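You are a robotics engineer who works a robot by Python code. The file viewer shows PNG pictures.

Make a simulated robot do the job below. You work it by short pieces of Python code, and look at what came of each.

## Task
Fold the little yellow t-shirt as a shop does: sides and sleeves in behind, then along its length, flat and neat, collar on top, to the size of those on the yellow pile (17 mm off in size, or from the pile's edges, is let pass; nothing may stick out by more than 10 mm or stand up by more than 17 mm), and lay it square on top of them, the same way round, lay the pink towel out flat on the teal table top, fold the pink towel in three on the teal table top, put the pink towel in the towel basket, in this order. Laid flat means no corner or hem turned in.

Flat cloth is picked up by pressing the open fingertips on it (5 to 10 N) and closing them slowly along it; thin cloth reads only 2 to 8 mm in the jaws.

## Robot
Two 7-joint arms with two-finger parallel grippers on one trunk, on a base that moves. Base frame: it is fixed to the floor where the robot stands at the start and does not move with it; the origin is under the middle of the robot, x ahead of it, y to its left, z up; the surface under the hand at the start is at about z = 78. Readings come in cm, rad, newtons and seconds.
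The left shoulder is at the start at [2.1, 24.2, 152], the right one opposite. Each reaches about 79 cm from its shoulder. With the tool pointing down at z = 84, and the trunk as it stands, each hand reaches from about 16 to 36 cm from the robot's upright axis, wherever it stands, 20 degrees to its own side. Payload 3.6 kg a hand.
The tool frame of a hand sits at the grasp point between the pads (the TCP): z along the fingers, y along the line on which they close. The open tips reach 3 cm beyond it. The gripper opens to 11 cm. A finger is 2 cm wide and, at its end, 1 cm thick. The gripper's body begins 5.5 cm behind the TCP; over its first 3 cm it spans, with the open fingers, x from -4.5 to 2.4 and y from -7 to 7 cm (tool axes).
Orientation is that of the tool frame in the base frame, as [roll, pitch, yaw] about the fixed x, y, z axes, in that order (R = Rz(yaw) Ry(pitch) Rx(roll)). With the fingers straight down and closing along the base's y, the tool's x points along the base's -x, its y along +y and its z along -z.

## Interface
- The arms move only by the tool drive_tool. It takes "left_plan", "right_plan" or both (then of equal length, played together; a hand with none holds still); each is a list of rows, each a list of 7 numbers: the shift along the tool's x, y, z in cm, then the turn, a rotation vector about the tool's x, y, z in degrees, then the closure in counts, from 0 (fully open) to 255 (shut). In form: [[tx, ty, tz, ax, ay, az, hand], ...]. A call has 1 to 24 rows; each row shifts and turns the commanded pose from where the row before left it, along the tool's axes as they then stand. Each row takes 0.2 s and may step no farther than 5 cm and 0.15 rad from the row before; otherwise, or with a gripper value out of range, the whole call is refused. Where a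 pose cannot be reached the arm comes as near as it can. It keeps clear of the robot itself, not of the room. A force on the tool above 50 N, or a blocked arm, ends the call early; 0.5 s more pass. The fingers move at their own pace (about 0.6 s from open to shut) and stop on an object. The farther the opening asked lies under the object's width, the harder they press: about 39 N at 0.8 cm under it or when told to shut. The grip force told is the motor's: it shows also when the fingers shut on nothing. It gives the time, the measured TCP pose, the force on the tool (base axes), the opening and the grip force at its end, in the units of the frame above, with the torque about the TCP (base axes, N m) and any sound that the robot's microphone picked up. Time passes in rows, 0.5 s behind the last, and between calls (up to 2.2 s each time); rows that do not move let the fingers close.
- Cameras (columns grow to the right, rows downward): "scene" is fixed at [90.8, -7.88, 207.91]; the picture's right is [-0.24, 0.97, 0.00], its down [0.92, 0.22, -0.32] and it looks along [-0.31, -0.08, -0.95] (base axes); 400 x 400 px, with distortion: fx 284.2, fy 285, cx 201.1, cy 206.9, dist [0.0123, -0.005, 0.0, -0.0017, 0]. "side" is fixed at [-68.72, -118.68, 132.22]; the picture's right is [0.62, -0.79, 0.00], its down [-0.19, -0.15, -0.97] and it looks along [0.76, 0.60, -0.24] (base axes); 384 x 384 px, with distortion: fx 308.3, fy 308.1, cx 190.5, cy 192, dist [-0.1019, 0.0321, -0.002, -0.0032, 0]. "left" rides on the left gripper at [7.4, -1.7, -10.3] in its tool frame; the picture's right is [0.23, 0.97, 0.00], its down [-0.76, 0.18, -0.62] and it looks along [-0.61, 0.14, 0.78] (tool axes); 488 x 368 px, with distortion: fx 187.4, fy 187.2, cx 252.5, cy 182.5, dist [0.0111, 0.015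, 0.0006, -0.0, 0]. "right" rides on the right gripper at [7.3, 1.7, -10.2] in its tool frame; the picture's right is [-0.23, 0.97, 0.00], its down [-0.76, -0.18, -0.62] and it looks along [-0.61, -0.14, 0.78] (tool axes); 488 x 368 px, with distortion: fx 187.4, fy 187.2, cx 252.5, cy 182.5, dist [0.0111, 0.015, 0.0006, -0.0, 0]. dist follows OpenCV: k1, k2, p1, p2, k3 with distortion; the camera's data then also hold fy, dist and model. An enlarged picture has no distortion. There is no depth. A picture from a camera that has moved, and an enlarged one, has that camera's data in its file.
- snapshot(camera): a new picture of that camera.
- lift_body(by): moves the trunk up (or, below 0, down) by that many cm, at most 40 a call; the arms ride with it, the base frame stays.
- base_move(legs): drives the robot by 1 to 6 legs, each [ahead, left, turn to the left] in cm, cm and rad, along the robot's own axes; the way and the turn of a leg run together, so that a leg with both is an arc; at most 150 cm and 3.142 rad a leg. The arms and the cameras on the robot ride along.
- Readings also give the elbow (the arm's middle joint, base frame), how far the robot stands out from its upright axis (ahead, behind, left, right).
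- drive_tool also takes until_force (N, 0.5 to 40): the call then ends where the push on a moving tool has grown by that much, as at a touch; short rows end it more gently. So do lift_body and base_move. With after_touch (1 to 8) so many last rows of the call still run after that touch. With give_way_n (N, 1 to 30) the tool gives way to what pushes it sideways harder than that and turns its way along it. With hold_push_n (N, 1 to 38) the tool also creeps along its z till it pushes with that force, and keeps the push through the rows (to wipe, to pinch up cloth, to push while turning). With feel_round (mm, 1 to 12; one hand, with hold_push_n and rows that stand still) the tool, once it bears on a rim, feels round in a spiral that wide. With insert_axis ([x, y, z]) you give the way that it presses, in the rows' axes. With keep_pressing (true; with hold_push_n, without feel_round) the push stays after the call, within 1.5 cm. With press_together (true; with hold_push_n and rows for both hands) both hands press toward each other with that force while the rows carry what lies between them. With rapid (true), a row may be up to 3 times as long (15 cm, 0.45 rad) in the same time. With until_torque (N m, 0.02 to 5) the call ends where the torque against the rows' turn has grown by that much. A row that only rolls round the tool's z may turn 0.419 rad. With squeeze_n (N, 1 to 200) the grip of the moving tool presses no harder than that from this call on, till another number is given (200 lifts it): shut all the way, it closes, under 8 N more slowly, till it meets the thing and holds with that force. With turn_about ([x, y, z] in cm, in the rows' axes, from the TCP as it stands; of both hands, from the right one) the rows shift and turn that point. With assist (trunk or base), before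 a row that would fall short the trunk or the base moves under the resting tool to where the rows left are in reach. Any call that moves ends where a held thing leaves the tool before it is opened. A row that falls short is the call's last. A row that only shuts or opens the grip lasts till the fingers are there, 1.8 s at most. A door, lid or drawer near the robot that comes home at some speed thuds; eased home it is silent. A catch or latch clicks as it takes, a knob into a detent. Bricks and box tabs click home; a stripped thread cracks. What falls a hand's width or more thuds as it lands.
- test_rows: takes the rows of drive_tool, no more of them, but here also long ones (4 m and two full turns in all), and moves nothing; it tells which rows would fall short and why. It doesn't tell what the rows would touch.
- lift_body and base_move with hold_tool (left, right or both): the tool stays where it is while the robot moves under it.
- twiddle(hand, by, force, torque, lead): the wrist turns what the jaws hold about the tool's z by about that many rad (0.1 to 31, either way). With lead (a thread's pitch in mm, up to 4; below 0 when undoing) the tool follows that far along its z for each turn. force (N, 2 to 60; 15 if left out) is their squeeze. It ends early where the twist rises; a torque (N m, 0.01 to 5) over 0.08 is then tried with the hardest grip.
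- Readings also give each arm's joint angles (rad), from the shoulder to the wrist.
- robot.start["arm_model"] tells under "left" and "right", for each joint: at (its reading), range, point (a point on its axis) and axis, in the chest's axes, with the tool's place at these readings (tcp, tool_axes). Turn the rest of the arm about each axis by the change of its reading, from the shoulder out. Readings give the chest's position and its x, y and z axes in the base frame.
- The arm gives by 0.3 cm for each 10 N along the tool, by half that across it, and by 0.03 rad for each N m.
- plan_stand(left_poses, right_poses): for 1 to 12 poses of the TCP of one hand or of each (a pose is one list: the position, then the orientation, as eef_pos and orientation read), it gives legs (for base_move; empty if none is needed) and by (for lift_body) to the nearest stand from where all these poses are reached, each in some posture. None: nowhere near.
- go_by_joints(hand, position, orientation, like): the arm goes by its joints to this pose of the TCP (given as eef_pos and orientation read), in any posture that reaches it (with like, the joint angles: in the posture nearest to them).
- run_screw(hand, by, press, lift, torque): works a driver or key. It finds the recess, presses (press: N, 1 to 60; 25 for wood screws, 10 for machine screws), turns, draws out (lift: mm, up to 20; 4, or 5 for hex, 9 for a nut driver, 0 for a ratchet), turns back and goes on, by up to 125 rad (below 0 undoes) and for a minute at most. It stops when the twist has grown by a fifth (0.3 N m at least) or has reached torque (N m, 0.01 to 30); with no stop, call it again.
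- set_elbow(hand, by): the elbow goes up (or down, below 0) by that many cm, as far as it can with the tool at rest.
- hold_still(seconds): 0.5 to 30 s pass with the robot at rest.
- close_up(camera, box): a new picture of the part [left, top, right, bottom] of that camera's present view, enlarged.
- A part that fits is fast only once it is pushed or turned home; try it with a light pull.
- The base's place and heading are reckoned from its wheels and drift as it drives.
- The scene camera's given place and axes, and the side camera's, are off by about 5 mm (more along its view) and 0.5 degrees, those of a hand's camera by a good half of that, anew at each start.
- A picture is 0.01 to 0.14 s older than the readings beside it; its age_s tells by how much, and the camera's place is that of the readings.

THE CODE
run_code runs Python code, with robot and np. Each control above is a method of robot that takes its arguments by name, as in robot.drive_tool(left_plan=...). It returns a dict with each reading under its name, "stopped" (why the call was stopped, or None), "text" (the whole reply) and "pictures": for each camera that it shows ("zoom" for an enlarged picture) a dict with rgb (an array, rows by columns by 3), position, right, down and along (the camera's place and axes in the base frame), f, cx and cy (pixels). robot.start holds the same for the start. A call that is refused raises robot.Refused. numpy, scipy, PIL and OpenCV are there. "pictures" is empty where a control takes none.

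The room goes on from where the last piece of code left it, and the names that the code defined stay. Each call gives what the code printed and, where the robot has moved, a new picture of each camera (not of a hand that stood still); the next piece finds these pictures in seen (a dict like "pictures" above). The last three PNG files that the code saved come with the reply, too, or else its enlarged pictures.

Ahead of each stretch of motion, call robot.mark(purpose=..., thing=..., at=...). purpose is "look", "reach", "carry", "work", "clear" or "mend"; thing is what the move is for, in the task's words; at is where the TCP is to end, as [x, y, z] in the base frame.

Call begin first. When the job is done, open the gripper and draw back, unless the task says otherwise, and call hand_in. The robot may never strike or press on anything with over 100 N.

Request:
begin()

```text
The code runs in /workdir/runs/start0.
time_s: 0.0
left_eef_pos: [43.3, 19.05, 109.29]
left_orientation: [-3.14, 0.009, -3.14]
left_ft_force: [0.0, 0.0, 0.0]
left_moment: [0.0, 0.0, 0.0]
left_width: 11.01
left_gripper_force: 0.1
left_joint angles: [0.321, -0.154, 0.012, 1.517, 0.688, -2.3, 0.84]
left_elbow: [14.47, 19.41, 123.7]
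right_eef_pos: [46.29, -24.27, 115.89]
right_orientation: [-3.136, -0.007, 3.138]
right_ft_force: [0.0, 0.0, 0.0]
right_moment: [0.0, 0.0, 0.0]
right_width: 11.01
right_gripper_force: 0.0
right_joint angles: [0.51, -0.234, 0.272, 1.525, 1.74, 2.564, 1.834]
right_elbow: [19.39, -17.7, 126.7]
trunk travel left (down, up): [-63.4, 13.0]
robot x, y, heading: [0.09, 0.14, 0.003]
stands out: [52.0, 27.0, 30.0, 31.0]
chest position: [0.2, -0.0, 152.04]
chest axes: [[1.0, 0.0, -0.0044], [0.0, 1.0, 0.0], [0.0044, 0.0, 1.0]]
at 0 s; pictures: scene, right, left, side
```

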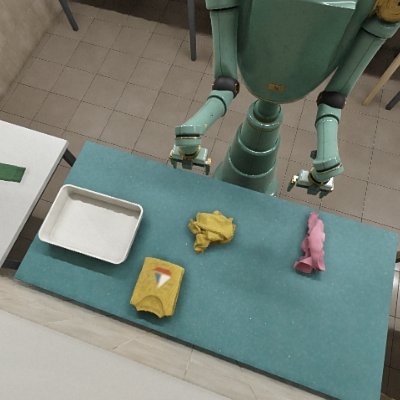

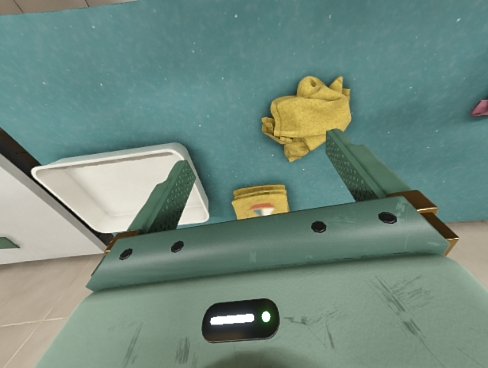

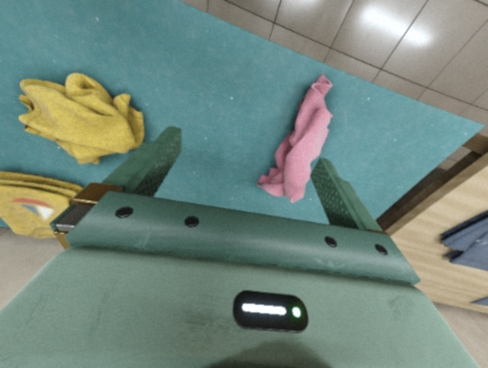

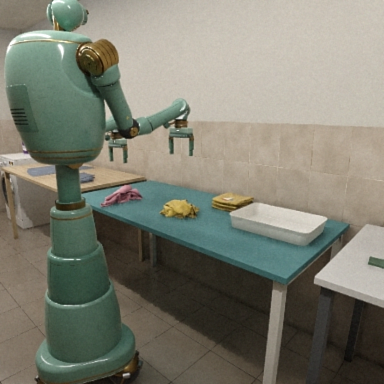

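```python
from PIL import Image
import cv2, json
def save(p,name):
    Image.fromarray(p['rgb']).save(name)
print(robot.start.keys())
print({k:(v if k!='rgb' else v.shape) for k,v in robot.start['pictures']['scene'].items()})
print(robot.start['arm_model'])
r=robot.close_up(camera='scene',box=[120,245,200,325]); zp=r['pictures']['zoom']; save(zp,'pile.png'); print({k:(v if k!='rgb' else v.shape) for k,v in zp.items()})
r=robot.close_up(camera='scene',box=[175,195,250,270]); zs=r['pictures']['zoom']; save(zs,'shirt.png')
r=robot.close_up(camera='scene',box=[270,200,350,280]); zt=r['pictures']['zoom']; save(zt,'towel.png')
print(r['text'])
```

```text
dict_keys(['stopped', 'text', 'time_s', 'left_eef_pos', 'left_orientation', 'left_ft_force', 'left_moment', 'left_width', 'left_gripper_force', 'left_joint angles', 'left_elbow', 'right_eef_pos', 'right_orientation', 'right_ft_force', 'right_moment', 'right_width', 'right_gripper_force', 'right_joint angles', 'right_elbow', 'trunk travel left (down, up)', 'robot x, y, heading', 'stands out', 'chest position', 'chest axes', 'pictures', 'arm_model'])
{'position': array([ 90.8 ,  -7.88, 207.91]), 'right': array([-0.2363,  0.9717,  0.    ]), 'down': array([ 0.9199,  0.2237, -0.3221]), 'along': array([-0.313 , -0.0761, -0.9467]), 'f': 284.2, 'cx': 201.1, 'cy': 206.9, 'fy': 285.0, 'dist': array([ 0.0123, -0.005 ,  0.    , -0.0017,  0.    ]), 'model': 'radial', 'age_s': 0.118, 'rgb': (400, 400, 3)}
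{'left': {'at': [0.32097, -0.15394, 0.01257, 1.51669, 0.68749, -2.30087, 0.83881], 'range': [[-1.15192, 2.96706], [-0.40143, 2.56563], [-2.56563, 2.56563], [0.03491, 2.51327], [-2.86234, 2.86234], [-2.86234, 2.86234], [-3.00197, 3.00197]], 'point': [[1.94, 17.37, 0.03], [1.94, 24.17, 0.03], [4.86, 22.74, -8.75], [14.45, 19.43, -28.31], [24.1, 19.01, -28.67], [43.0, 19.09, -23.52], [43.07, 19.09, -29.02]], 'axis': [[0.0, -1.0, 0.0], [0.9488, 0.0, 0.3159], [-0.3121, 0.1533, 0.9376], [-0.0365, -0.9881, 0.1494], [-0.9648, -0.0041, -0.2629], [-0.6501, -0.5788, 0.4923], [-0.0134, 0.0014, 0.9999]], 'slides': [False, False, False, False, False, False, False], 'tcp': [43.25, 19.07, -42.52], 'tool_axes': [[-0.9999, -0.0012, -0.0134], [-0.0011, 1.0, -0.0014], [0.0134, -0.0014, -0.9999]]}, 'right': {'at': [0.50964, -0.23475, 0.27192, 1.52577, 1.74044, 2.56476, 1.83452], 'range': [[-1.15192, 2.96706], [-0.40143, 2.56563], [-2.56563, 2.56563], [0.03491, 2.51327], [-2.86234, 2.86234], [-2.86234, 2.86234], [-3.00197, 3.00197]], 'point': [[1.94, -17.37, 0.03], [1.94, -24.17, 0.03], [6.39, -21.99, -7.92], [19.3, -17.68, -25.25], [28.78, -19.27, -24.3], [46.24, -24.18, -16.91], [46.23, -24.21, -22.41]], 'axis': [[0.0, -1.0, 0.0], [-0.8728, 0.0, -0.4881], [0.4748, 0.2325, -0.8488], [-0.1251, -0.9368, -0.3266], [0.8916, -0.2505, 0.3771], [0.8356, 0.2199, -0.5033], [-0.0026, -0.0045, -1.0]], 'slides': [False, False, False, False, False, False, False], 'tcp': [46.19, -24.27, -35.91], 'tool_axes': [[-1.0, 0.0043, 0.0026], [0.0043, 1.0, -0.0045], [-0.0026, -0.0045, -1.0]]}}
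{'position': array([ 90.8 ,  -7.88, 207.91]), 'right': array([-0.2363,  0.9717,  0.    ]), 'down': array([ 0.9199,  0.2237, -0.3221]), 'along': array([-0.313 , -0.0761, -0.9467]), 'f': 1423.1, 'cx': 404.9, 'cy': -189.3, 'age_s': 0.118, 'rgb': (400, 400, 3)}
5.00 times; it has an f, cx and cy of its own
at 0 s; pictures: pile.png, shirt.png, towel.png
```

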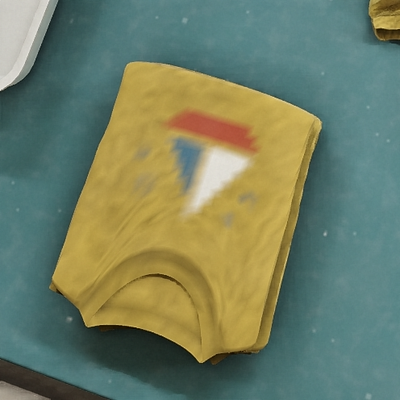

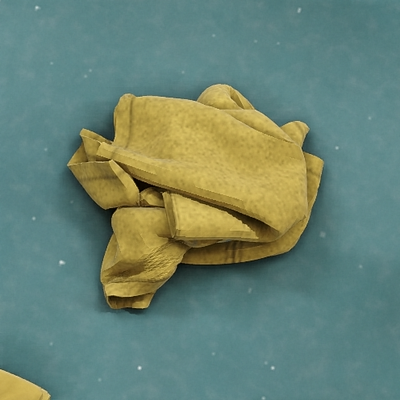

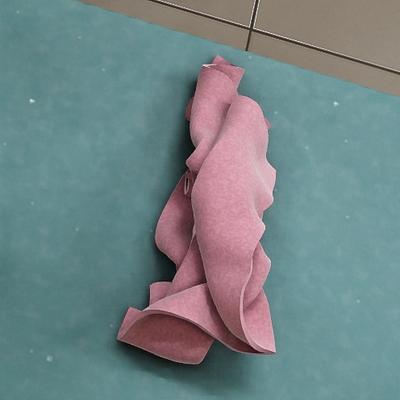

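```python
from scipy.spatial.transform import Rotation as Rot
from PIL import ImageDraw
def K_of(p):
    return np.array([[p['f'],0,p['cx']],[0,p.get('fy',p['f']),p['cy']],[0,0,1.0]])
def D_of(p):
    return np.array(p.get('dist',np.zeros(5)),float) if p.get('dist',None) is not None else np.zeros(5)
def Rc(p): return np.array([p['right'],p['down'],p['along']],float)
def ray(p,uv):
    n=cv2.undistortPoints(np.array(uv,float).reshape(-1,1,2),K_of(p),D_of(p)).reshape(-1,2)
    d=np.c_[n,np.ones(len(n))]@Rc(p)
    return d/np.linalg.norm(d,axis=1,keepdims=True)
def onz(p,uv,z):
    d=ray(p,uv); o=np.array(p['position'],float)
    t=(z-o[2])/d[:,2]
    r=o+d*t[:,None]
    return r[0] if np.array(uv).ndim==1 else r
def proj(p,X):
    X=np.array(X,float); one=X.ndim==1
    Xc=(X.reshape(-1,3)-np.array(p['position']))@Rc(p).T
    x=Xc[:,0]/Xc[:,2]; y=Xc[:,1]/Xc[:,2]
    k1,k2,p1,p2,k3=D_of(p)
    r2=x*x+y*y; g=1+k1*r2+k2*r2**2+k3*r2**3
    xd=x*g+2*p1*x*y+p2*(r2+2*x*x); yd=y*g+p1*(r2+2*y*y)+2*p2*x*y
    K=K_of(p)
    uv=np.c_[K[0,0]*xd+K[0,2],K[1,1]*yd+K[1,2]]
    uv[Xc[:,2]<=0]=-1e4
    return uv[0] if one else uv
def tri(obs):
    A=np.zeros((3,3)); b=np.zeros(3)
    for p,uv in obs:
        d=ray(p,uv)[0]; o=np.array(p['position'],float); M=np.eye(3)-np.outer(d,d); A+=M; b+=M@o
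    X=np.linalg.solve(A,b)
    res=[np.linalg.norm(np.cross(X-np.array(p['position']),ray(p,uv)[0])) for p,uv in obs]
    return X,res
def ortho(p,x0,x1,y0,y1,z,s=10,grid=5,name=None):
    # picture: up = +x (ahead), left = +y
    H=int((x1-x0)*s); W=int((y1-y0)*s)
    xs=x1-(np.arange(H)+.5)/s; ys=y1-(np.arange(W)+.5)/s
    XX,YY=np.meshgrid(xs,ys,indexing='ij')
    uv=proj(p,np.c_[XX.ravel(),YY.ravel(),np.full(XX.size,z)]).astype(np.float32)
    im=cv2.remap(np.ascontiguousarray(p['rgb']),uv[:,0].reshape(H,W),uv[:,1].reshape(H,W),cv2.INTER_CUBIC)
    raw=im.copy()
    if grid:
        ov=im.copy()
        for x in np.arange(np.ceil(x0/grid)*grid,x1,grid):
            r=int((x1-x)*s); cv2.line(ov,(0,r),(W,r),(255,255,255),1)
        for y in np.arange(np.ceil(y0/grid)*grid,y1,grid):
            c=int((y1-y)*s); cv2.line(ov,(c,0),(c,H),(255,255,255),1)
        im=cv2.addWeighted(ov,.25,im,.75,0)
        for x in np.arange(np.ceil(x0/grid)*grid,x1,grid):
            r=int((x1-x)*s); cv2.putText(im,'%g'%x,(2,r-2),cv2.FONT_HERSHEY_SIMPLEX,.4,(255,255,255),1,cv2.LINE_AA)
        for y in np.arange(np.ceil(y0/grid)*grid,y1,grid):
            c=int((y1-y)*s); cv2.putText(im,'%g'%y,(c+2,H-4),cv2.FONT_HERSHEY_SIMPLEX,.4,(255,255,255),1,cv2.LINE_AA)
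    if name: Image.fromarray(im).save(name)
    return raw
P0=robot.start['pictures']
ortho(P0['scene'],15,105,-80,70,78,s=7,grid=10,name='map.png')
r=robot.close_up(camera='side',box=[200,175,264,239]); zp2=r['pictures']['zoom']; save(zp2,'pile_side.png')
r=robot.close_up(camera='side',box=[148,175,212,239]); zs2=r['pictures']['zoom']; save(zs2,'shirt_side.png')
print(onz(P0['scene'],[[86,141],[399,232],[15,277],[380,398]],78))
```

```text
[[ 26.82780706 -85.20415097  78.        ]
 [ 37.96707052  74.64011048  78.        ]
 [ 99.05638659 -90.5551023   78.        ]
 [107.86067919  68.54584286  78.        ]]
at 0 s; pictures: map.png, pile_side.png, shirt_side.png
```

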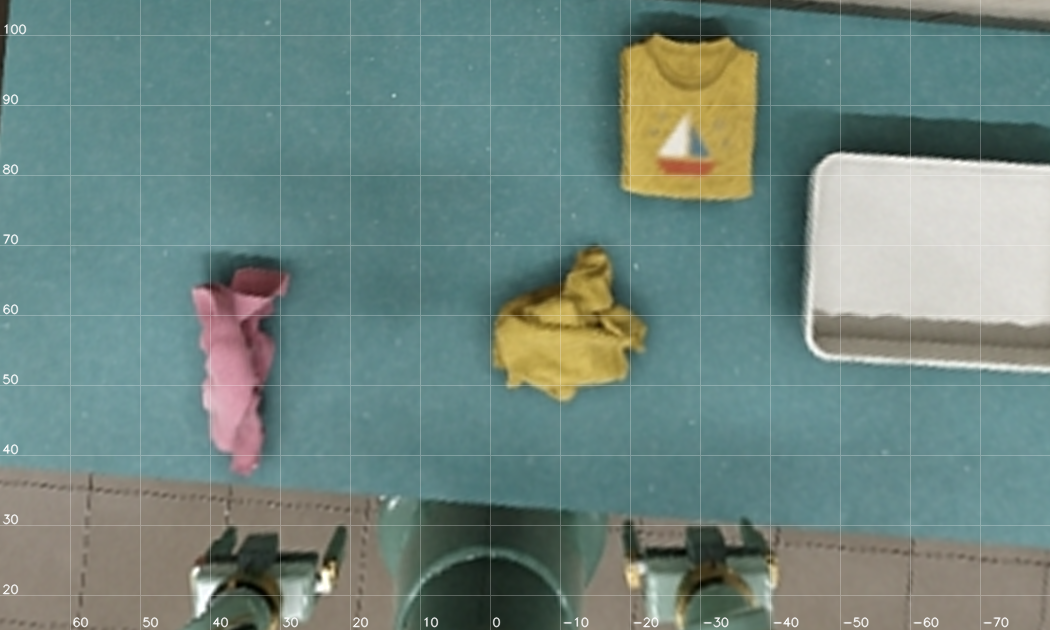

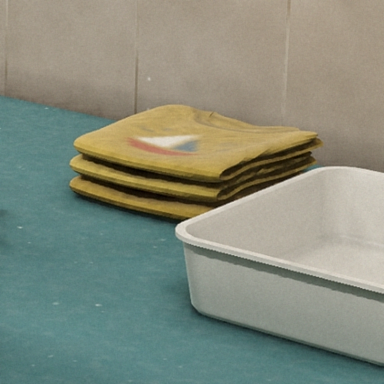

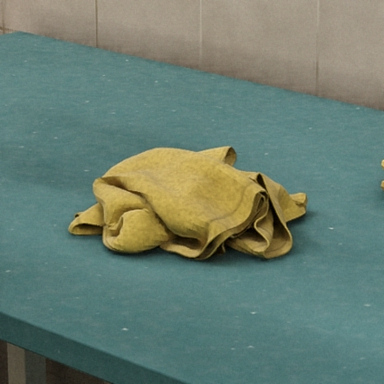

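```python
r=robot.close_up(camera='right',box=[250,68,370,168]); zr=r['pictures']['zoom']; print(r['text'],zr['rgb'].shape)
r=robot.close_up(camera='left',box=[10,60,155,175]); zl=r['pictures']['zoom']; print(r['text'])
r=robot.close_up(camera='scene',box=[182,200,242,260]); zs=r['pictures']['zoom']; print(r['text'])
def up(p,name,k=2):
    im=p['rgb'] if isinstance(p,dict) else p
    Image.fromarray(cv2.resize(im,None,fx=k,fy=k,interpolation=cv2.INTER_CUBIC)).save(name)
up(zr,'a.png');up(zl,'b.png');up(zs,'c.png')
```

```text
3.74 times; it has an f, cx and cy of its own (372, 488, 3)
3.27 times; it has an f, cx and cy of its own
6.67 times; it has an f, cx and cy of its own
at 0 s; pictures: a.png, b.png, c.png
```

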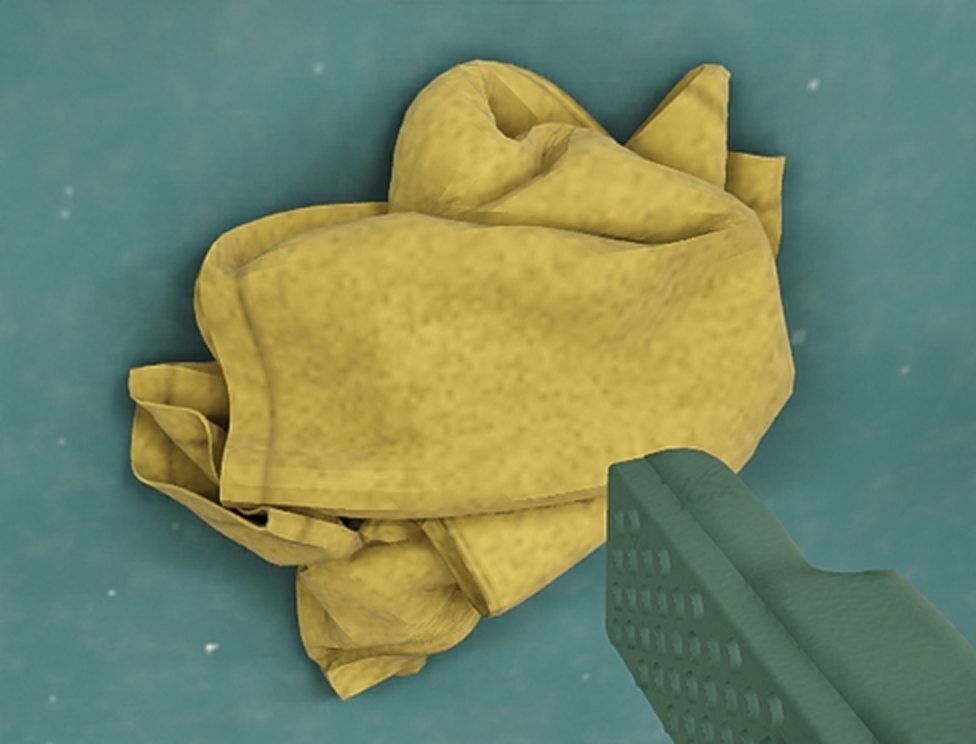

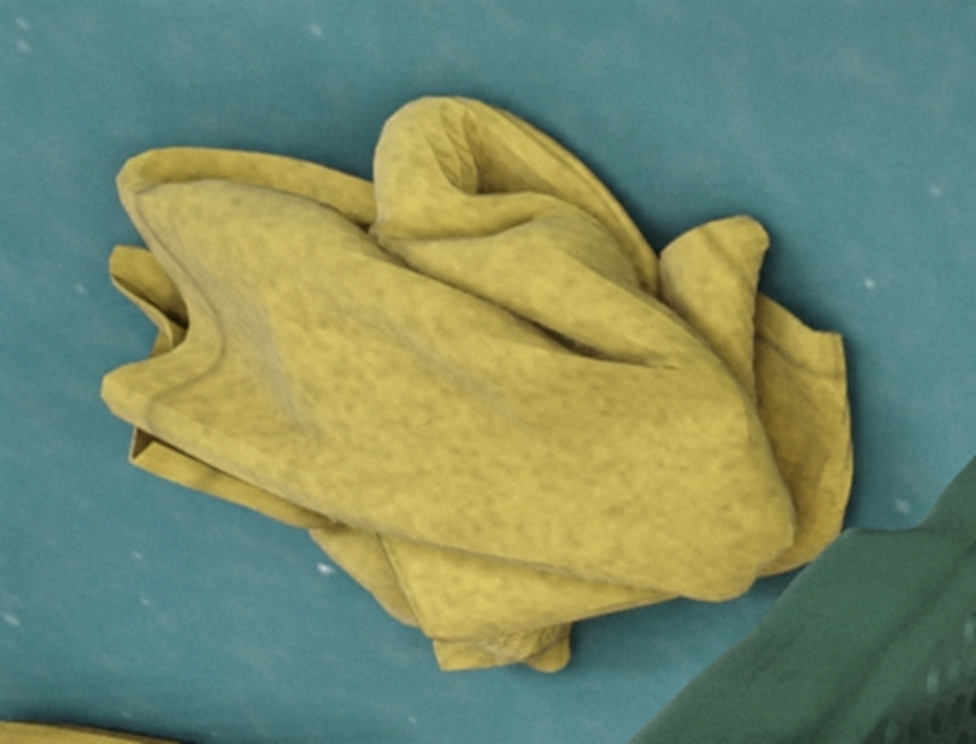

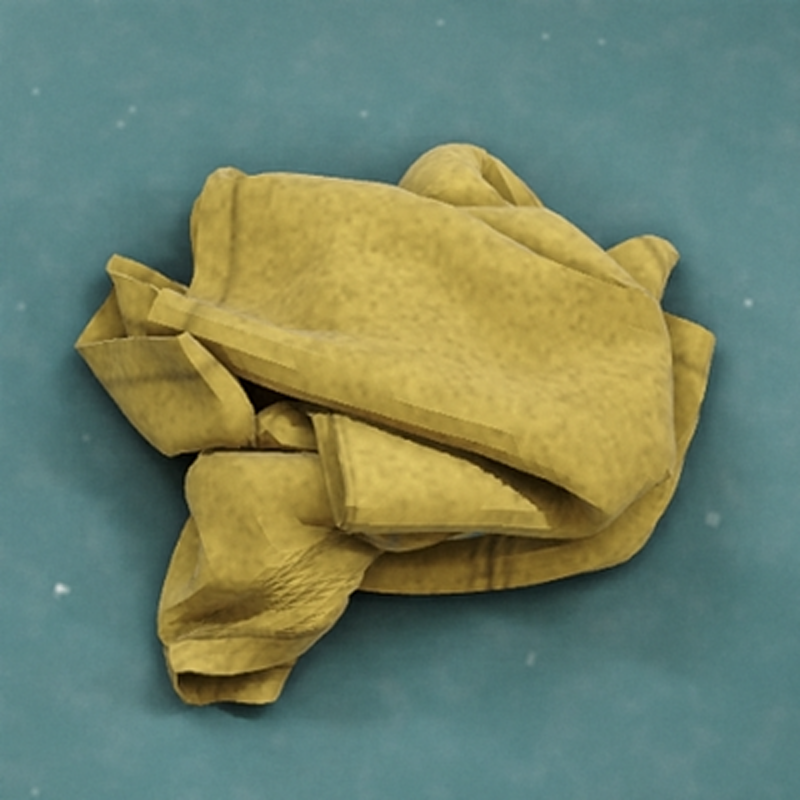

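```python
up(P0['side'],'a.png',3)
def Rdown(yaw=0,tilt=0,side=0):
    # fingers down, closing along base y at yaw 0; tilt>0 leans the fingertips ahead (+x)
    R0=np.array([[-1,0,0],[0,1,0],[0,0,-1.]])
    return Rot.from_euler('x',side,degrees=True).as_matrix()@Rot.from_euler('y',-tilt,degrees=True).as_matrix()@Rot.from_euler('z',yaw,degrees=True).as_matrix()@R0
def rpy(R): return Rot.from_matrix(R).as_euler('xyz').tolist()
for x in (60,70,80,90,98):
    for t in (0,45,80):
        r=robot.plan_stand(left_poses=[[x,-18,87]+rpy(Rdown(0,t))],right_poses=[[x,-36,87]+rpy(Rdown(0,t))])
        print(x,t,r['text'] if isinstance(r,dict) else r)
```

```text
60 0 legs: [[15.0, -15.0, 0.0]]
by: -40.0
60 45 legs: [[7.5, -7.5, 0.0]]
by: -40.0
60 80 legs: []
by: -60.0
70 0 legs: [[22.5, -15.0, 0.0]]
by: -40.0
70 45 legs: [[15.0, -7.5, 0.0]]
by: -40.0
70 80 legs: [[7.5, -7.5, 0.0]]
by: -50.0
80 0 legs: [[22.5, -22.5, 0.0]]
by: -40.0
80 45 legs: [[15.0, -22.5, 0.0]]
by: -40.0
80 80 legs: [[7.5, -7.5, 0.0], [0.0, 0.0, -0.262]]
by: -50.0
90 0 legs: None
by: None
90 45 legs: [[22.5, -30.0, 0.0]]
by: -40.0
90 80 legs: [[22.5, -22.5, 0.0]]
by: -40.0
98 0 legs: None
by: None
98 45 legs: [[22.5, -22.5, 0.0]]
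by: -40.0
98 80 legs: [[22.5, -22.5, 0.0]]
by: -40.0
at 0 s; pictures: scene, side, a.png
```

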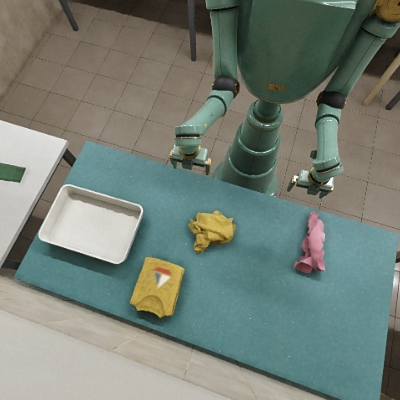

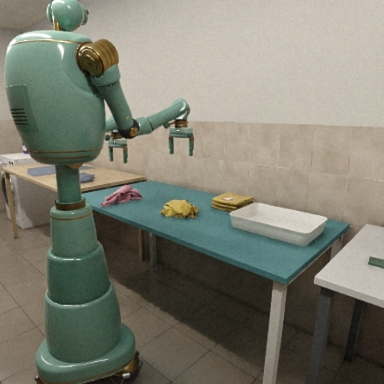

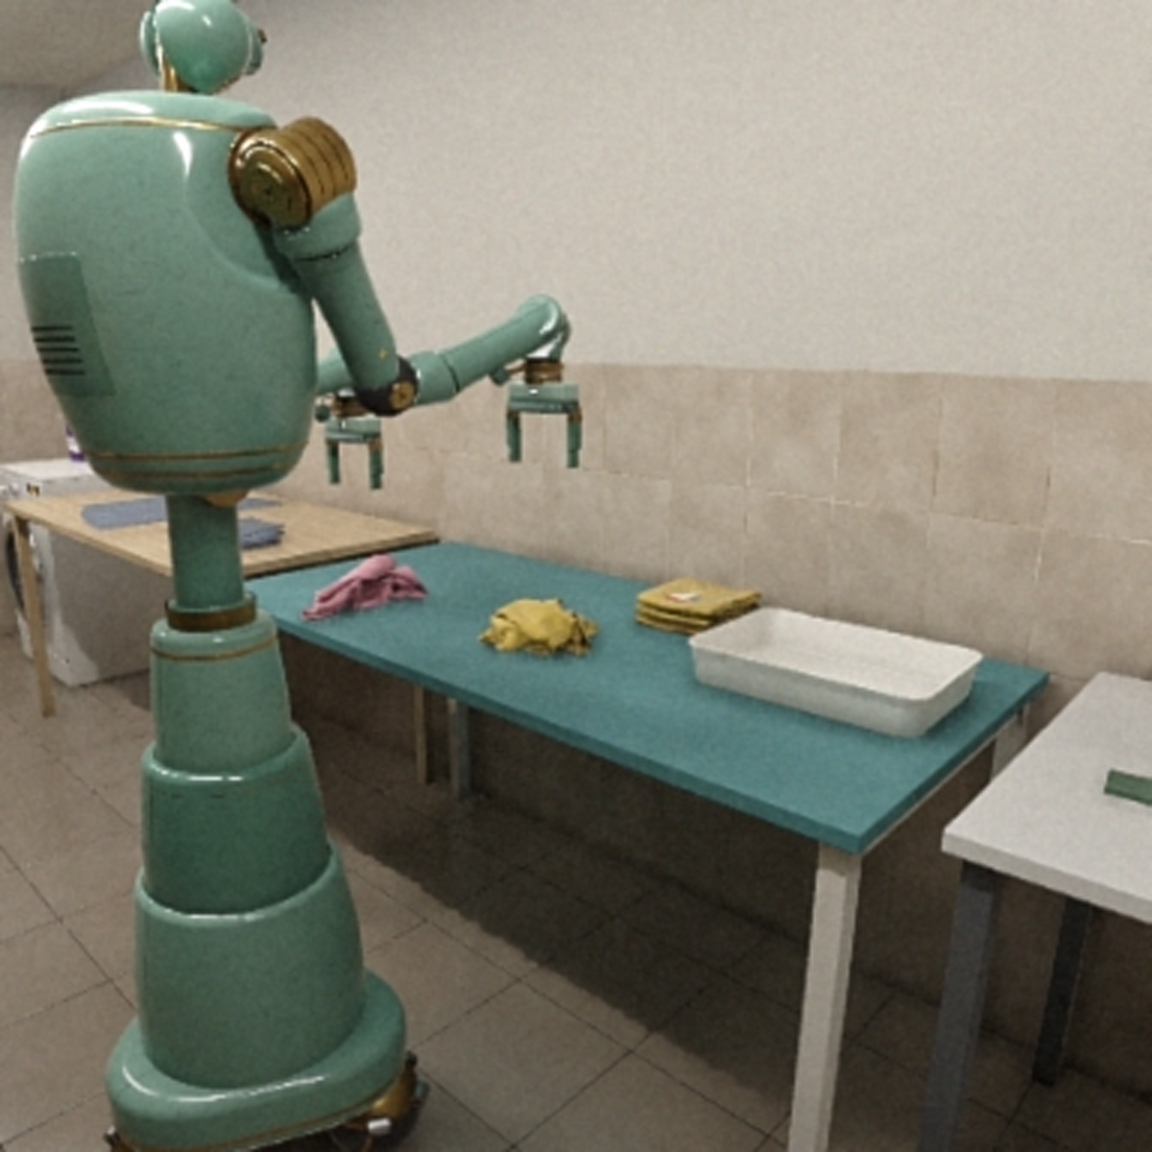

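```python
S=P0['side']
def on_vert(p,uv,pt):
    # ray with the vertical plane through pt, facing the camera
    d=ray(p,uv)[0]; o=np.array(p['position']); n=np.array([pt[0]-o[0],pt[1]-o[1],0]); n/=np.linalg.norm(n)
    t=((np.array([pt[0],pt[1],0])-o)@n)/(d@n); return o+t*d
for nm,uv in dict(chestbot=(200,492),chestR=(312,430),chestR2=(295,470),chestL=(15,200),neckL=(168,520),neckR=(238,520),st1L=(152,640),st1R=(276,630),st2R=(305,745),st2L=(142,770),st3R=(340,870),baseR=(405,1010),baseL=(107,1070)).items():
    print(nm,on_vert(S,np.array(uv)/3,(0,0)).round(1))
AM=robot.start['arm_model']
def fk_chest(h,q):
    m=AM[h]; R=np.eye(3); t=np.zeros(3); pts=[]
    for i in range(7):
        a=np.array(m['axis'][i]); a/=np.linalg.norm(a); p=np.array(m['point'][i])
        pts.append((R@p+t,R@a))
        Ri=Rot.from_rotvec(a*(q[i]-m['at'][i])).as_matrix()
        t=R@(p-Ri@p)+t; R=R@Ri
    return R@np.array(m['tcp'])+t, R@np.array(m['tool_axes']).T, pts
def ik(h,pos,Rt,q0,it=150):
    q=np.array(q0,float); rg=np.array(AM[h]['range'])
    for k in range(it):
        p,R,pts=fk_chest(h,q)
        e=np.r_[pos-p,20*Rot.from_matrix(Rt@R.T).as_rotvec()]
        if np.linalg.norm(e)<0.02: break
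        J=np.array([np.r_[np.cross(a,p-o),20*a] for o,a in pts]).T
        dq=J.T@np.linalg.solve(J@J.T+2*np.eye(6),e)
        dq*=min(1,0.3/np.abs(dq).max())
        q=np.clip(q+dq,rg[:,0]+.03,rg[:,1]-.03)
    return q,np.linalg.norm(e)
for h in ('left','right'):
    p,R,pts=fk_chest(h,AM[h]['at']); print(p,R.round(2))
    for o,a in pts: print(o,a.round(2))
print(robot.test_rows(right_plan=[[-10,10,30,0,0,0,0]])['text'])
r=robot.close_up(camera='side',box=[30,130,130,230]); up(r['pictures']['zoom'],'a.png',2)
r=robot.close_up(camera='scene',box=[200,40,340,200]); up(r['pictures']['zoom'],'b.png',2)
```

```text
chestbot [ -0.8   0.5 112.4]
chestR [ 13.   -7.5 120.4]
chestR2 [ 10.6  -6.1 114.8]
chestL [-17.5  10.1 150.8]
neckL [ -4.8   2.8 108.7]
neckR [  3.3  -1.9 108.1]
st1L [-8.2  4.7 91.6]
st1R [ 6.8 -3.9 91.2]
st2R [ 9.2 -5.3 72.1]
st2L [-11.4   6.6  71.8]
st3R [12.4 -7.2 49.2]
baseR [ 20.3 -11.8  18.6]
baseL [-21.7  12.6  20.4]
[ 43.25  19.07 -42.52] [[-1.   -0.    0.01]
 [-0.    1.   -0.  ]
 [-0.01 -0.   -1.  ]]
[ 1.94 17.37  0.03] [ 0. -1.  0.]
[ 1.94 24.17  0.03] [0.95 0.   0.32]
[ 4.86 22.74 -8.75] [-0.31  0.15  0.94]
[ 14.45  19.43 -28.31] [-0.04 -0.99  0.15]
[ 24.1   19.01 -28.67] [-0.96 -0.   -0.26]
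[ 43.    19.09 -23.52] [-0.65 -0.58  0.49]
[ 43.07  19.09 -29.02] [-0.01  0.    1.  ]
[ 46.19 -24.27 -35.91] [[-1.  0. -0.]
 [ 0.  1. -0.]
 [ 0. -0. -1.]]
[  1.94 -17.37   0.03] [ 0. -1.  0.]
[  1.94 -24.17   0.03] [-0.87  0.   -0.49]
[  6.39 -21.99  -7.92] [ 0.47  0.23 -0.85]
[ 19.3  -17.68 -25.25] [-0.13 -0.94 -0.33]
[ 28.78 -19.27 -24.3 ] [ 0.89 -0.25  0.38]
[ 46.24 -24.18 -16.91] [ 0.84  0.22 -0.5 ]
[ 46.23 -24.21 -22.41] [-0. -0. -1.]
right hand would fall short: row 1 (row 1: the arm is stretched; short by 14.8 cm and 0.0 rad; the last pose is in reach with the trunk moved by -30.0 cm; with assist the robot looks for a place from which the rows are in reach)
at 0 s; pictures: scene, side, a.png, b.png
```

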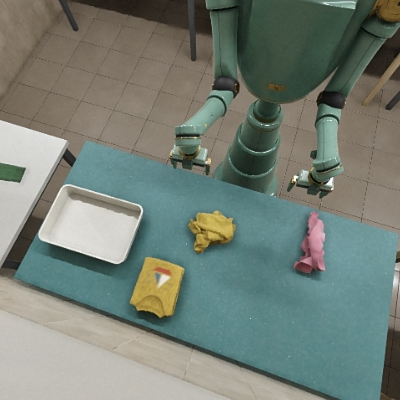

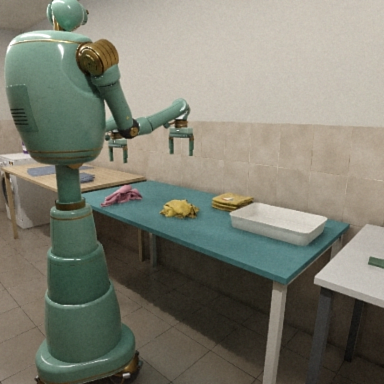

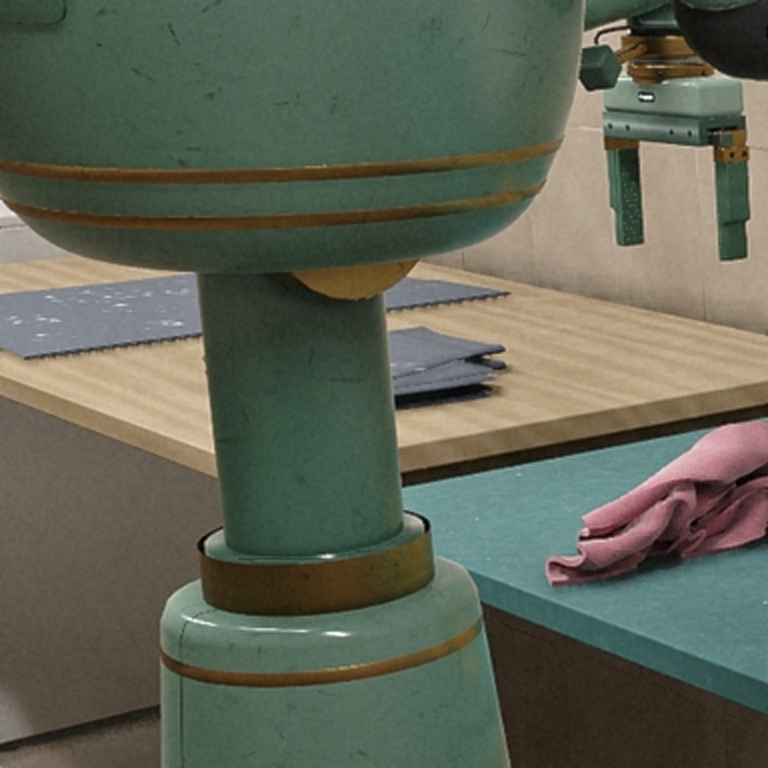

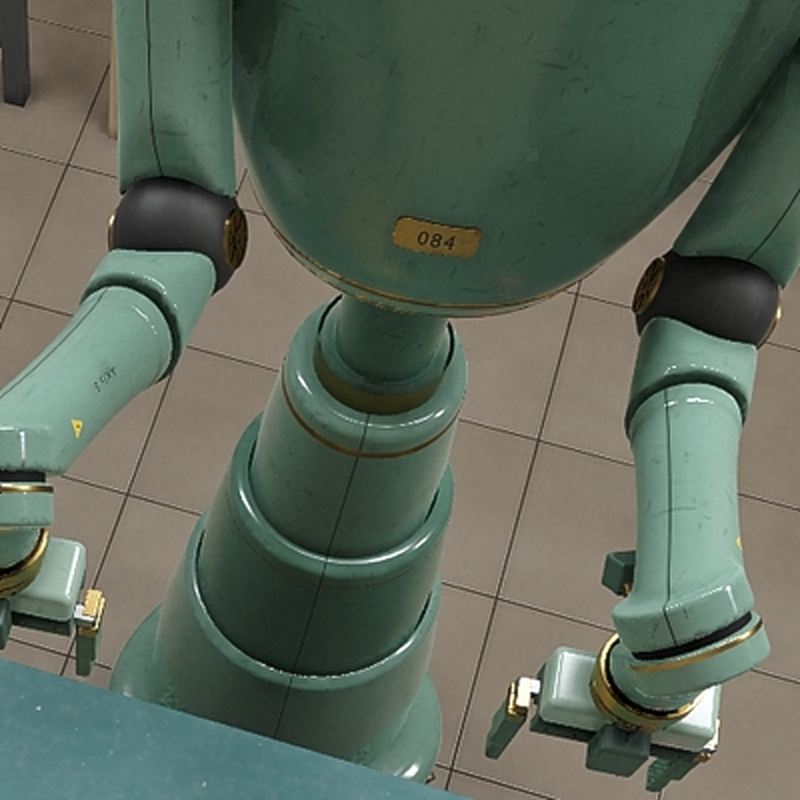

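```python
r=robot.close_up(camera='side',box=[172,192,204,224]); zq=r['pictures']['zoom']; up(zq,'a.png',2)
h=lambda *a: np.array(a)/2
print('hem corner',tri([(zr,h(222,499)),(zl,h(104,395)),(zs,h(155,305))]))
print('hem bend',tri([(zr,h(215,243)),(zl,h(125,165)),(zs,h(222,172))]))
print('hem lower A',tri([(zr,h(130,370)),(zl,h(112,248)),(zs,h(113,256))]))
print('hem lower B',tri([(zr,h(134,472)),(zs,h(78,345))]))
print('hem lower C',tri([(zr,h(268,513)),(zs,h(186,333))]))
print('speck',tri([(zr,h(211,648)),(zl,h(324,568)),(zs,h(62,589))]))
print('speck2',tri([(zr,h(813,85)),(zl,h(868,284)),(zs,h(748,302))]))
print('speck3',tri([(zr,h(318,68)),(zl,h(316,32)),(zs,h(364,114))]))
print('pile near-left top',tri([(zp,(320,120)),(zp2,(73,143))]))
print('pile near-right top',tri([(zp,(128,64)),(zp2,(220,177))]))
print('pile far-right top',tri([(zp,(52,280)),(zp2,(318,134))]))
print('pile sail tip',tri([(zp,(190,210)),(zp2,(197,137))]))
```

```text
hem corner (array([ 58.20332735, -20.65704725,  84.49469506]), [np.float64(1.377341860100018), np.float64(0.2875330536571697), np.float64(1.3996696311447625)])
hem bend (array([ 51.99319835, -19.70277422,  81.591624  ]), [np.float64(1.3696761824331214), np.float64(0.6999783110882642), np.float64(1.2775615395635138)])
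hem lower A (array([ 55.5055703 , -22.8863933 ,  80.06105188]), [np.float64(1.4201661820448828), np.float64(0.5733437910782617), np.float64(1.3456160026684325)])
hem lower B (array([ 58.76850499, -23.44909526,  78.79932661]), [np.float64(1.3897454143740429), np.float64(1.3897454143740438)])
hem lower C (array([ 58.88315708, -19.35904187,  83.90028552]), [np.float64(1.3233944159197004), np.float64(1.3233944159197089)])
speck (array([ 67.15508235, -21.93259609,  78.81287804]), [np.float64(1.5327945910950378), np.float64(0.5720123907009486), np.float64(1.5127878000840442)])
speck2 (array([51.97441513, -1.04730165, 78.64087526]), [np.float64(1.4000284694019547), np.float64(0.6503462816370483), np.float64(1.6528996867681678)])
speck3 (array([ 48.18731012, -15.61940592,  78.90782279]), [np.float64(1.39761684666962), np.float64(0.5754152381245906), np.float64(1.4149956771722478)])
pile near-left top (array([ 79.00178798, -18.87717621,  83.16076404]), [np.float64(0.6178289114562167), np.float64(0.6178289114562249)])
pile near-right top (array([ 78.19720823, -36.38435871,  82.90729056]), [np.float64(0.5110903822396926), np.float64(0.5110903822396936)])
pile far-right top (array([ 96.85350722, -37.15720779,  83.25058426]), [np.float64(0.5253586075504454), np.float64(0.5253586075504596)])
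pile sail tip (array([ 88.77523353, -27.61828186,  83.10743935]), [np.float64(0.5511664368947751), np.float64(0.5511664368947484)])
at 0 s; pictures: a.png
```

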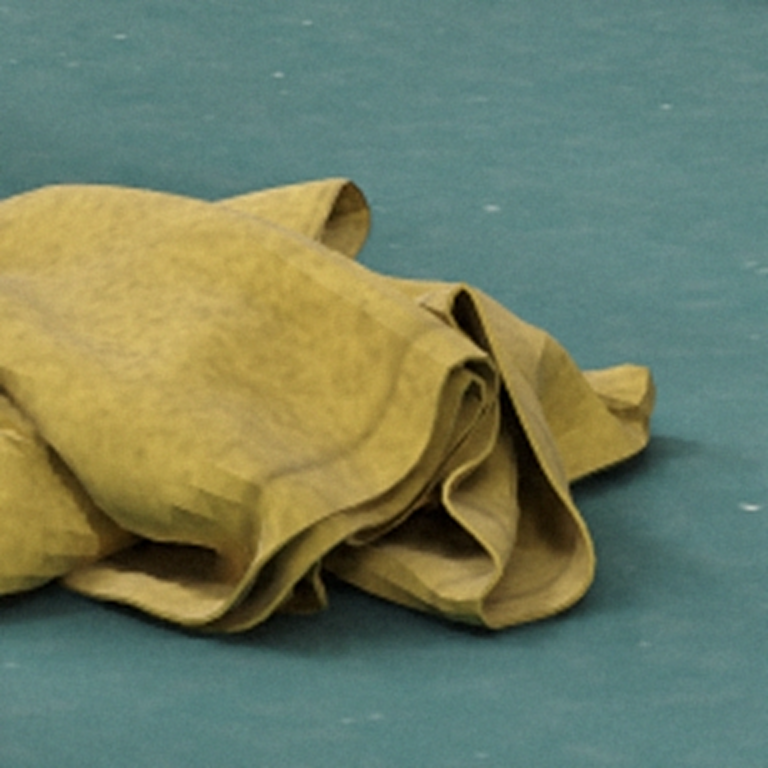

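```python
ST={}
def upd(r):
    for k,v in r.items():
        if k not in('pictures','text','arm_model'): ST[k]=v
    return r
upd(robot.start)
def pose(h): return np.array(ST[h+'_eef_pos'],float), Rot.from_euler('xyz',ST[h+'_orientation']).as_matrix()
def tipcorners(h):
    p,R=pose(h); w=ST[h+'_width']/2
    return np.array([p+R@np.array([sx,sy*(w+d),3.0]) for sy in(-1,1) for sx,d in((-1,0),(1,0),(1,1),(-1,1))])
def zoom_at(cam,X,half,base=None):
    p=base or P0[cam]; u,v=proj(p,X); H,W=p['rgb'].shape[:2]
    hw=half*W/H
    u=min(max(u,hw),W-hw); v=min(max(v,half),H-half)
    return robot.close_up(camera=cam,box=[int(round(u-hw)),int(round(v-half)),int(round(u+hw)),int(round(v+half))])['pictures']['zoom']
def over(p,pts,k=2,col=(255,0,0)):
    im=cv2.resize(p['rgb'],None,fx=k,fy=k,interpolation=cv2.INTER_CUBIC)
    for u,v in proj(p,np.array(pts).reshape(-1,3)):
        cv2.circle(im,(int((u+.5)*k),int((v+.5)*k)),2,col,-1)
    return im
CZ={}
for cam in('scene','side'):
    ims=[]
    for hd in('right','left'):
        z=zoom_at(cam,pose(hd)[0],30 if cam=='scene' else 24); CZ[cam,hd]=z
        ims.append(over(z,tipcorners(hd)))
        print(cam,hd,(proj(z,tipcorners(hd))*2).round().tolist())
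    Image.fromarray(np.hstack(ims)).save(cam+'_cal.png')
```

```text
scene right [[204.0, 439.0], [224.0, 376.0], [189.0, 368.0], [169.0, 431.0], [590.0, 526.0], [607.0, 462.0], [642.0, 470.0], [625.0, 535.0]]
scene left [[172.0, 430.0], [182.0, 367.0], [148.0, 360.0], [138.0, 422.0], [555.0, 514.0], [563.0, 451.0], [597.0, 459.0], [590.0, 522.0]]
side right [[552.0, 488.0], [510.0, 495.0], [537.0, 497.0], [578.0, 491.0], [272.0, 461.0], [230.0, 467.0], [206.0, 465.0], [248.0, 459.0]]
side left [[511.0, 474.0], [467.0, 481.0], [486.0, 484.0], [530.0, 477.0], [310.0, 447.0], [266.0, 454.0], [249.0, 451.0], [293.0, 444.0]]
at 0 s; pictures: scene_cal.png, side_cal.png
```

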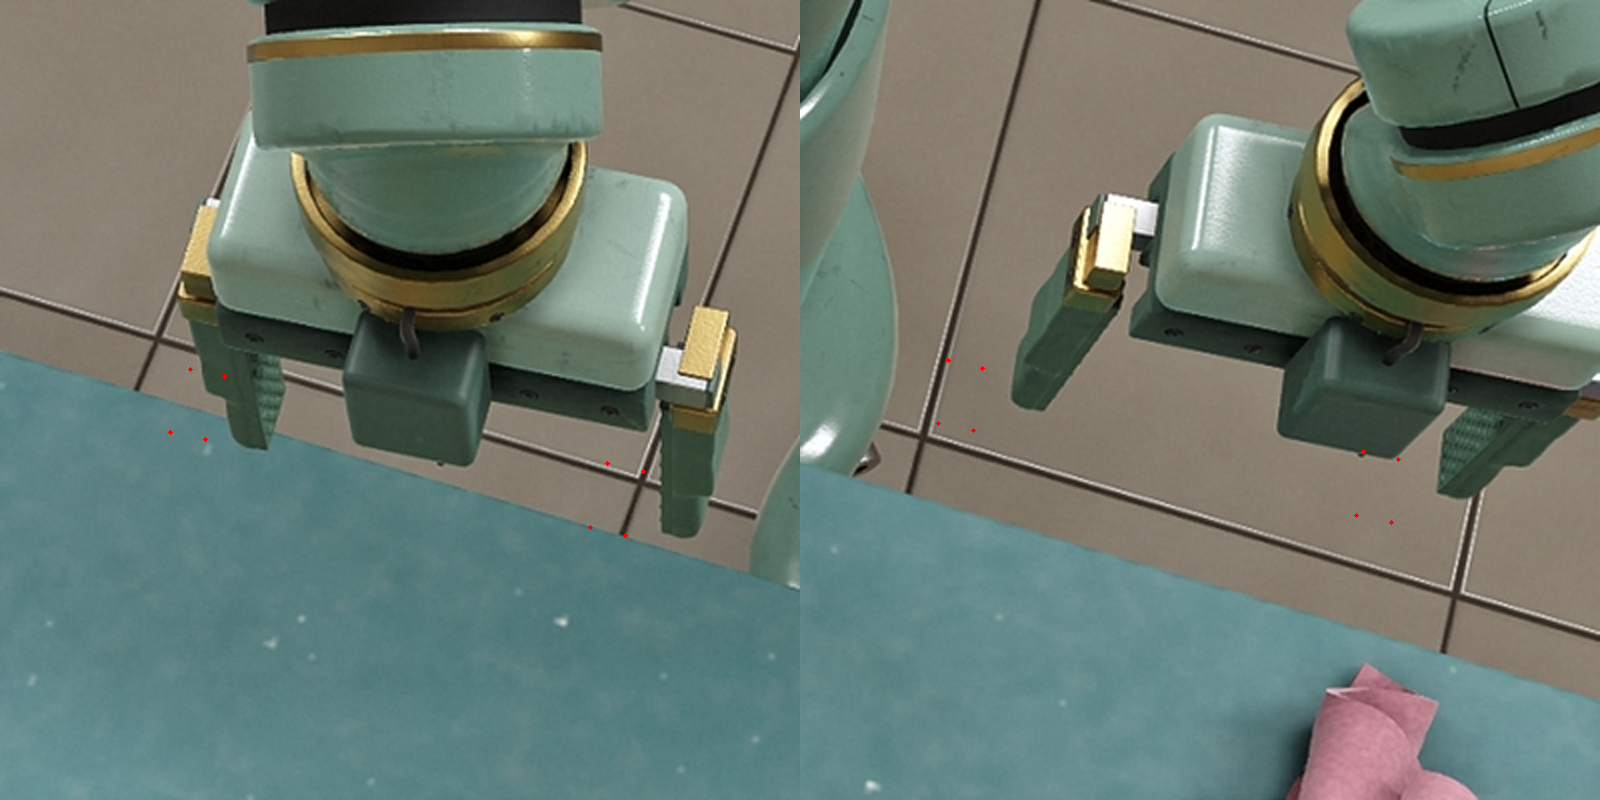

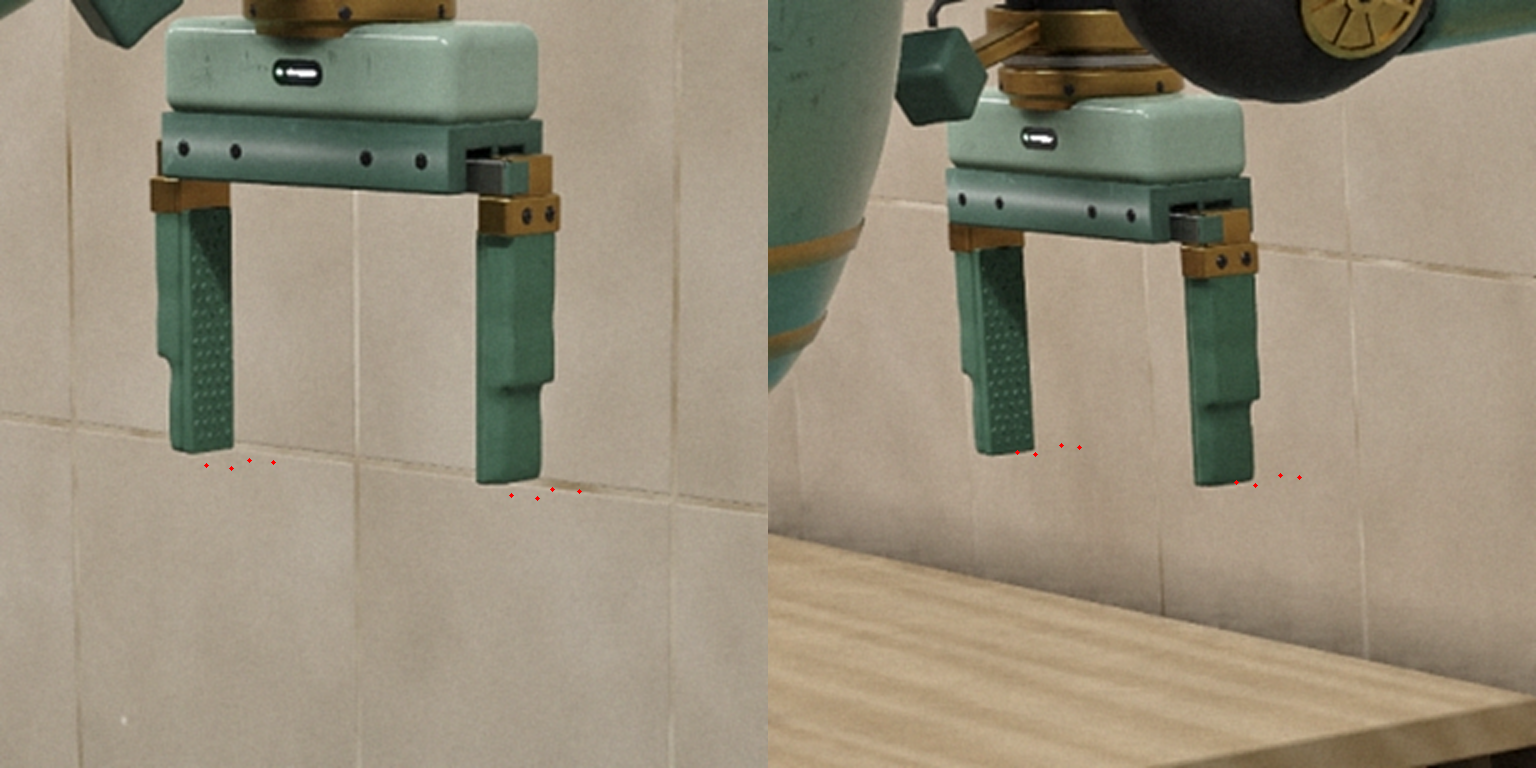

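```python
from scipy.optimize import least_squares
CORR={c:np.zeros(6) for c in('scene','side','left','right')}
def fix(p,cam,c=None):
    c=CORR[cam] if c is None else c
    R=Rc(p); q=dict(p)
    q['position']=np.array(p['position'])+c[3:]@R
    R2=Rot.from_rotvec(c[:3]).as_matrix()@R
    q['right'],q['down'],q['along']=R2
    return q
KN=[]  # cam, picture, uv, known point, sigma(cm)
SH=[]  # list of (list of (cam,pic,uv), on_table)
def g(u,v,k=2): return np.array([u/k-.5+.5/k,v/k-.5+.5/k])
tr,tl=tipcorners('right'),tipcorners('left')
for cam,hd,T,lst in [('scene','right',tr,{0:(266,449),3:(233,443),4:(662,533),7:(697,540)}),
    ('scene','left',tl,{0:(243,409),3:(211,402),4:(638,492),7:(672,500)}),
    ('side','right',tr,{4:(234,447),5:(192,454),1:(477,482),3:(542,479)}),
    ('side','left',tl,{4:(267,450),5:(224,456),1:(428,484),3:(487,480)})]:
    for i,uv in lst.items(): KN.append((cam,CZ[cam,hd],g(*uv),T[i],0.5))
SH+= [([('right',zr,g(211,648)),('left',zl,g(324,568)),('scene',zs,g(62,589)),('side',zq,g(750,507))],True),
      ([('right',zr,g(813,85)),('left',zl,g(868,284)),('scene',zs,g(748,302))],True),
      ([('right',zr,g(318,68)),('left',zl,g(316,32)),('scene',zs,g(364,114))],True),
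      ([('right',zr,g(797,338)),('left',zl,g(903,506)),('scene',zs,g(713,519))],True),
      ([('scene',zp,np.array((128,64))),('side',zp2,np.array((220,177)))],False),
      ([('scene',zp,np.array((52,280))),('side',zp2,np.array((318,134)))],False)]
ZT=78.0; ZTs=0.7
def BA(verbose=True):
    cams=list(CORR)
    X0=[tri([(fix(p,c),uv) for c,p,uv in o])[0] for o,t in SH]
    def res(x):
        C={c:x[6*i:6*i+6] for i,c in enumerate(cams)}; zt=x[24]; r=[(zt-ZT)/ZTs]
        for c in cams:
            s=(0.5,0.6) if c in('scene','side') else (0.35,0.35)
            r+=list(C[c][:3]/np.radians(s[0]))+list(C[c][3:]/s[1])
        def e(c,p,uv,X):
            q=fix(p,c,C[c]); return (proj(q,X)-uv)*((X-q['position'])@q['along'])/q['f']
        for c,p,uv,X,s in KN: r+=list(e(c,p,uv,X)/s)
        for j,(o,t) in enumerate(SH):
            X=x[25+3*j:28+3*j]
            for c,p,uv in o: r+=list(e(c,p,uv,X)/(0.3 if c in('left','right') else 0.2))
            if t: r.append((X[2]-zt)/0.05)
        return np.array(r)
    s=least_squares(res,np.r_[np.concatenate([CORR[c] for c in cams]),ZT,np.ravel(X0)])
    for i,c in enumerate(cams): CORR[c]=s.x[6*i:6*i+6]
    if verbose:
        for c in cams: print(c,np.degrees(CORR[c][:3]).round(2),CORR[c][3:].round(2))
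        print('zt',s.x[24]); print(s.x[25:].reshape(-1,3).round(1)); print(s.fun[25:].round(1))
BA()
print('hem corner',tri([(fix(zr,'right'),g(222,499)),(fix(zl,'left'),g(104,395)),(fix(zs,'scene'),g(155,305)),(fix(zq,'side'),g(480,360))]))
for nm,z,c in(('a',zr,'right'),('b',zl,'left'),('c',zs,'scene')): pass
Image.fromarray(np.hstack([ortho(fix(z,c),44,74,-27,3,81,s=20,grid=0) for z,c in((zr,'right'),(zs,'scene'),(zl,'left'))])).save('a.png')
```

```text
scene [ 0.05  0.77 -0.62] [-0.53 -0.06  0.11]
side [-0.01 -0.42 -0.17] [0.09 0.19 0.09]
left [-0.28  0.01 -0.21] [ 0.03 -0.34 -0.1 ]
right [ 0.1  -0.24 -0.03] [ 0.21  0.13 -0.07]
zt 77.88561778382234
[[ 67.5 -23.   77.9]
 [ 52.1  -1.8  77.9]
 [ 48.3 -16.5  77.9]
 [ 60.1  -1.5  77.9]
 [ 78.4 -38.4  83. ]
 [ 97.  -39.2  83.4]]
[ 0.2 -0.4  0.1 -0.5 -0.3 -0.4 -0.3 -0.4  0.2  0.4  0.   0.4 -0.2  0.2
 -0.1  0.2 -0.1  0.6 -0.1  0.6 -0.4  0.4 -0.2  0.4  0.1 -0.3  0.1 -0.3
 -0.1 -0.3  0.2 -0.4  0.2  0.3  0.2 -0.3  0.  -0.2  0.2 -0.2 -0.   0.1
 -0.2  0.1 -0.2 -0.1  0.2  0.  -0.1  0.3 -0.1 -0.3  0.2  0.1  0.   0.4
 -0.1 -0.1 -0.1 -0.2  0.1 -0.   0.  -0.   0.  -0.   0.1 -0.   0.1 -0. ]
hem corner (array([ 58.51064595, -21.70330411,  83.50647779]), [np.float64(0.2407772818121622), np.float64(0.14628718849594557), np.float64(0.1161922767273519), np.float64(0.1053090937756601)])
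at 0 s; pictures: a.png
```

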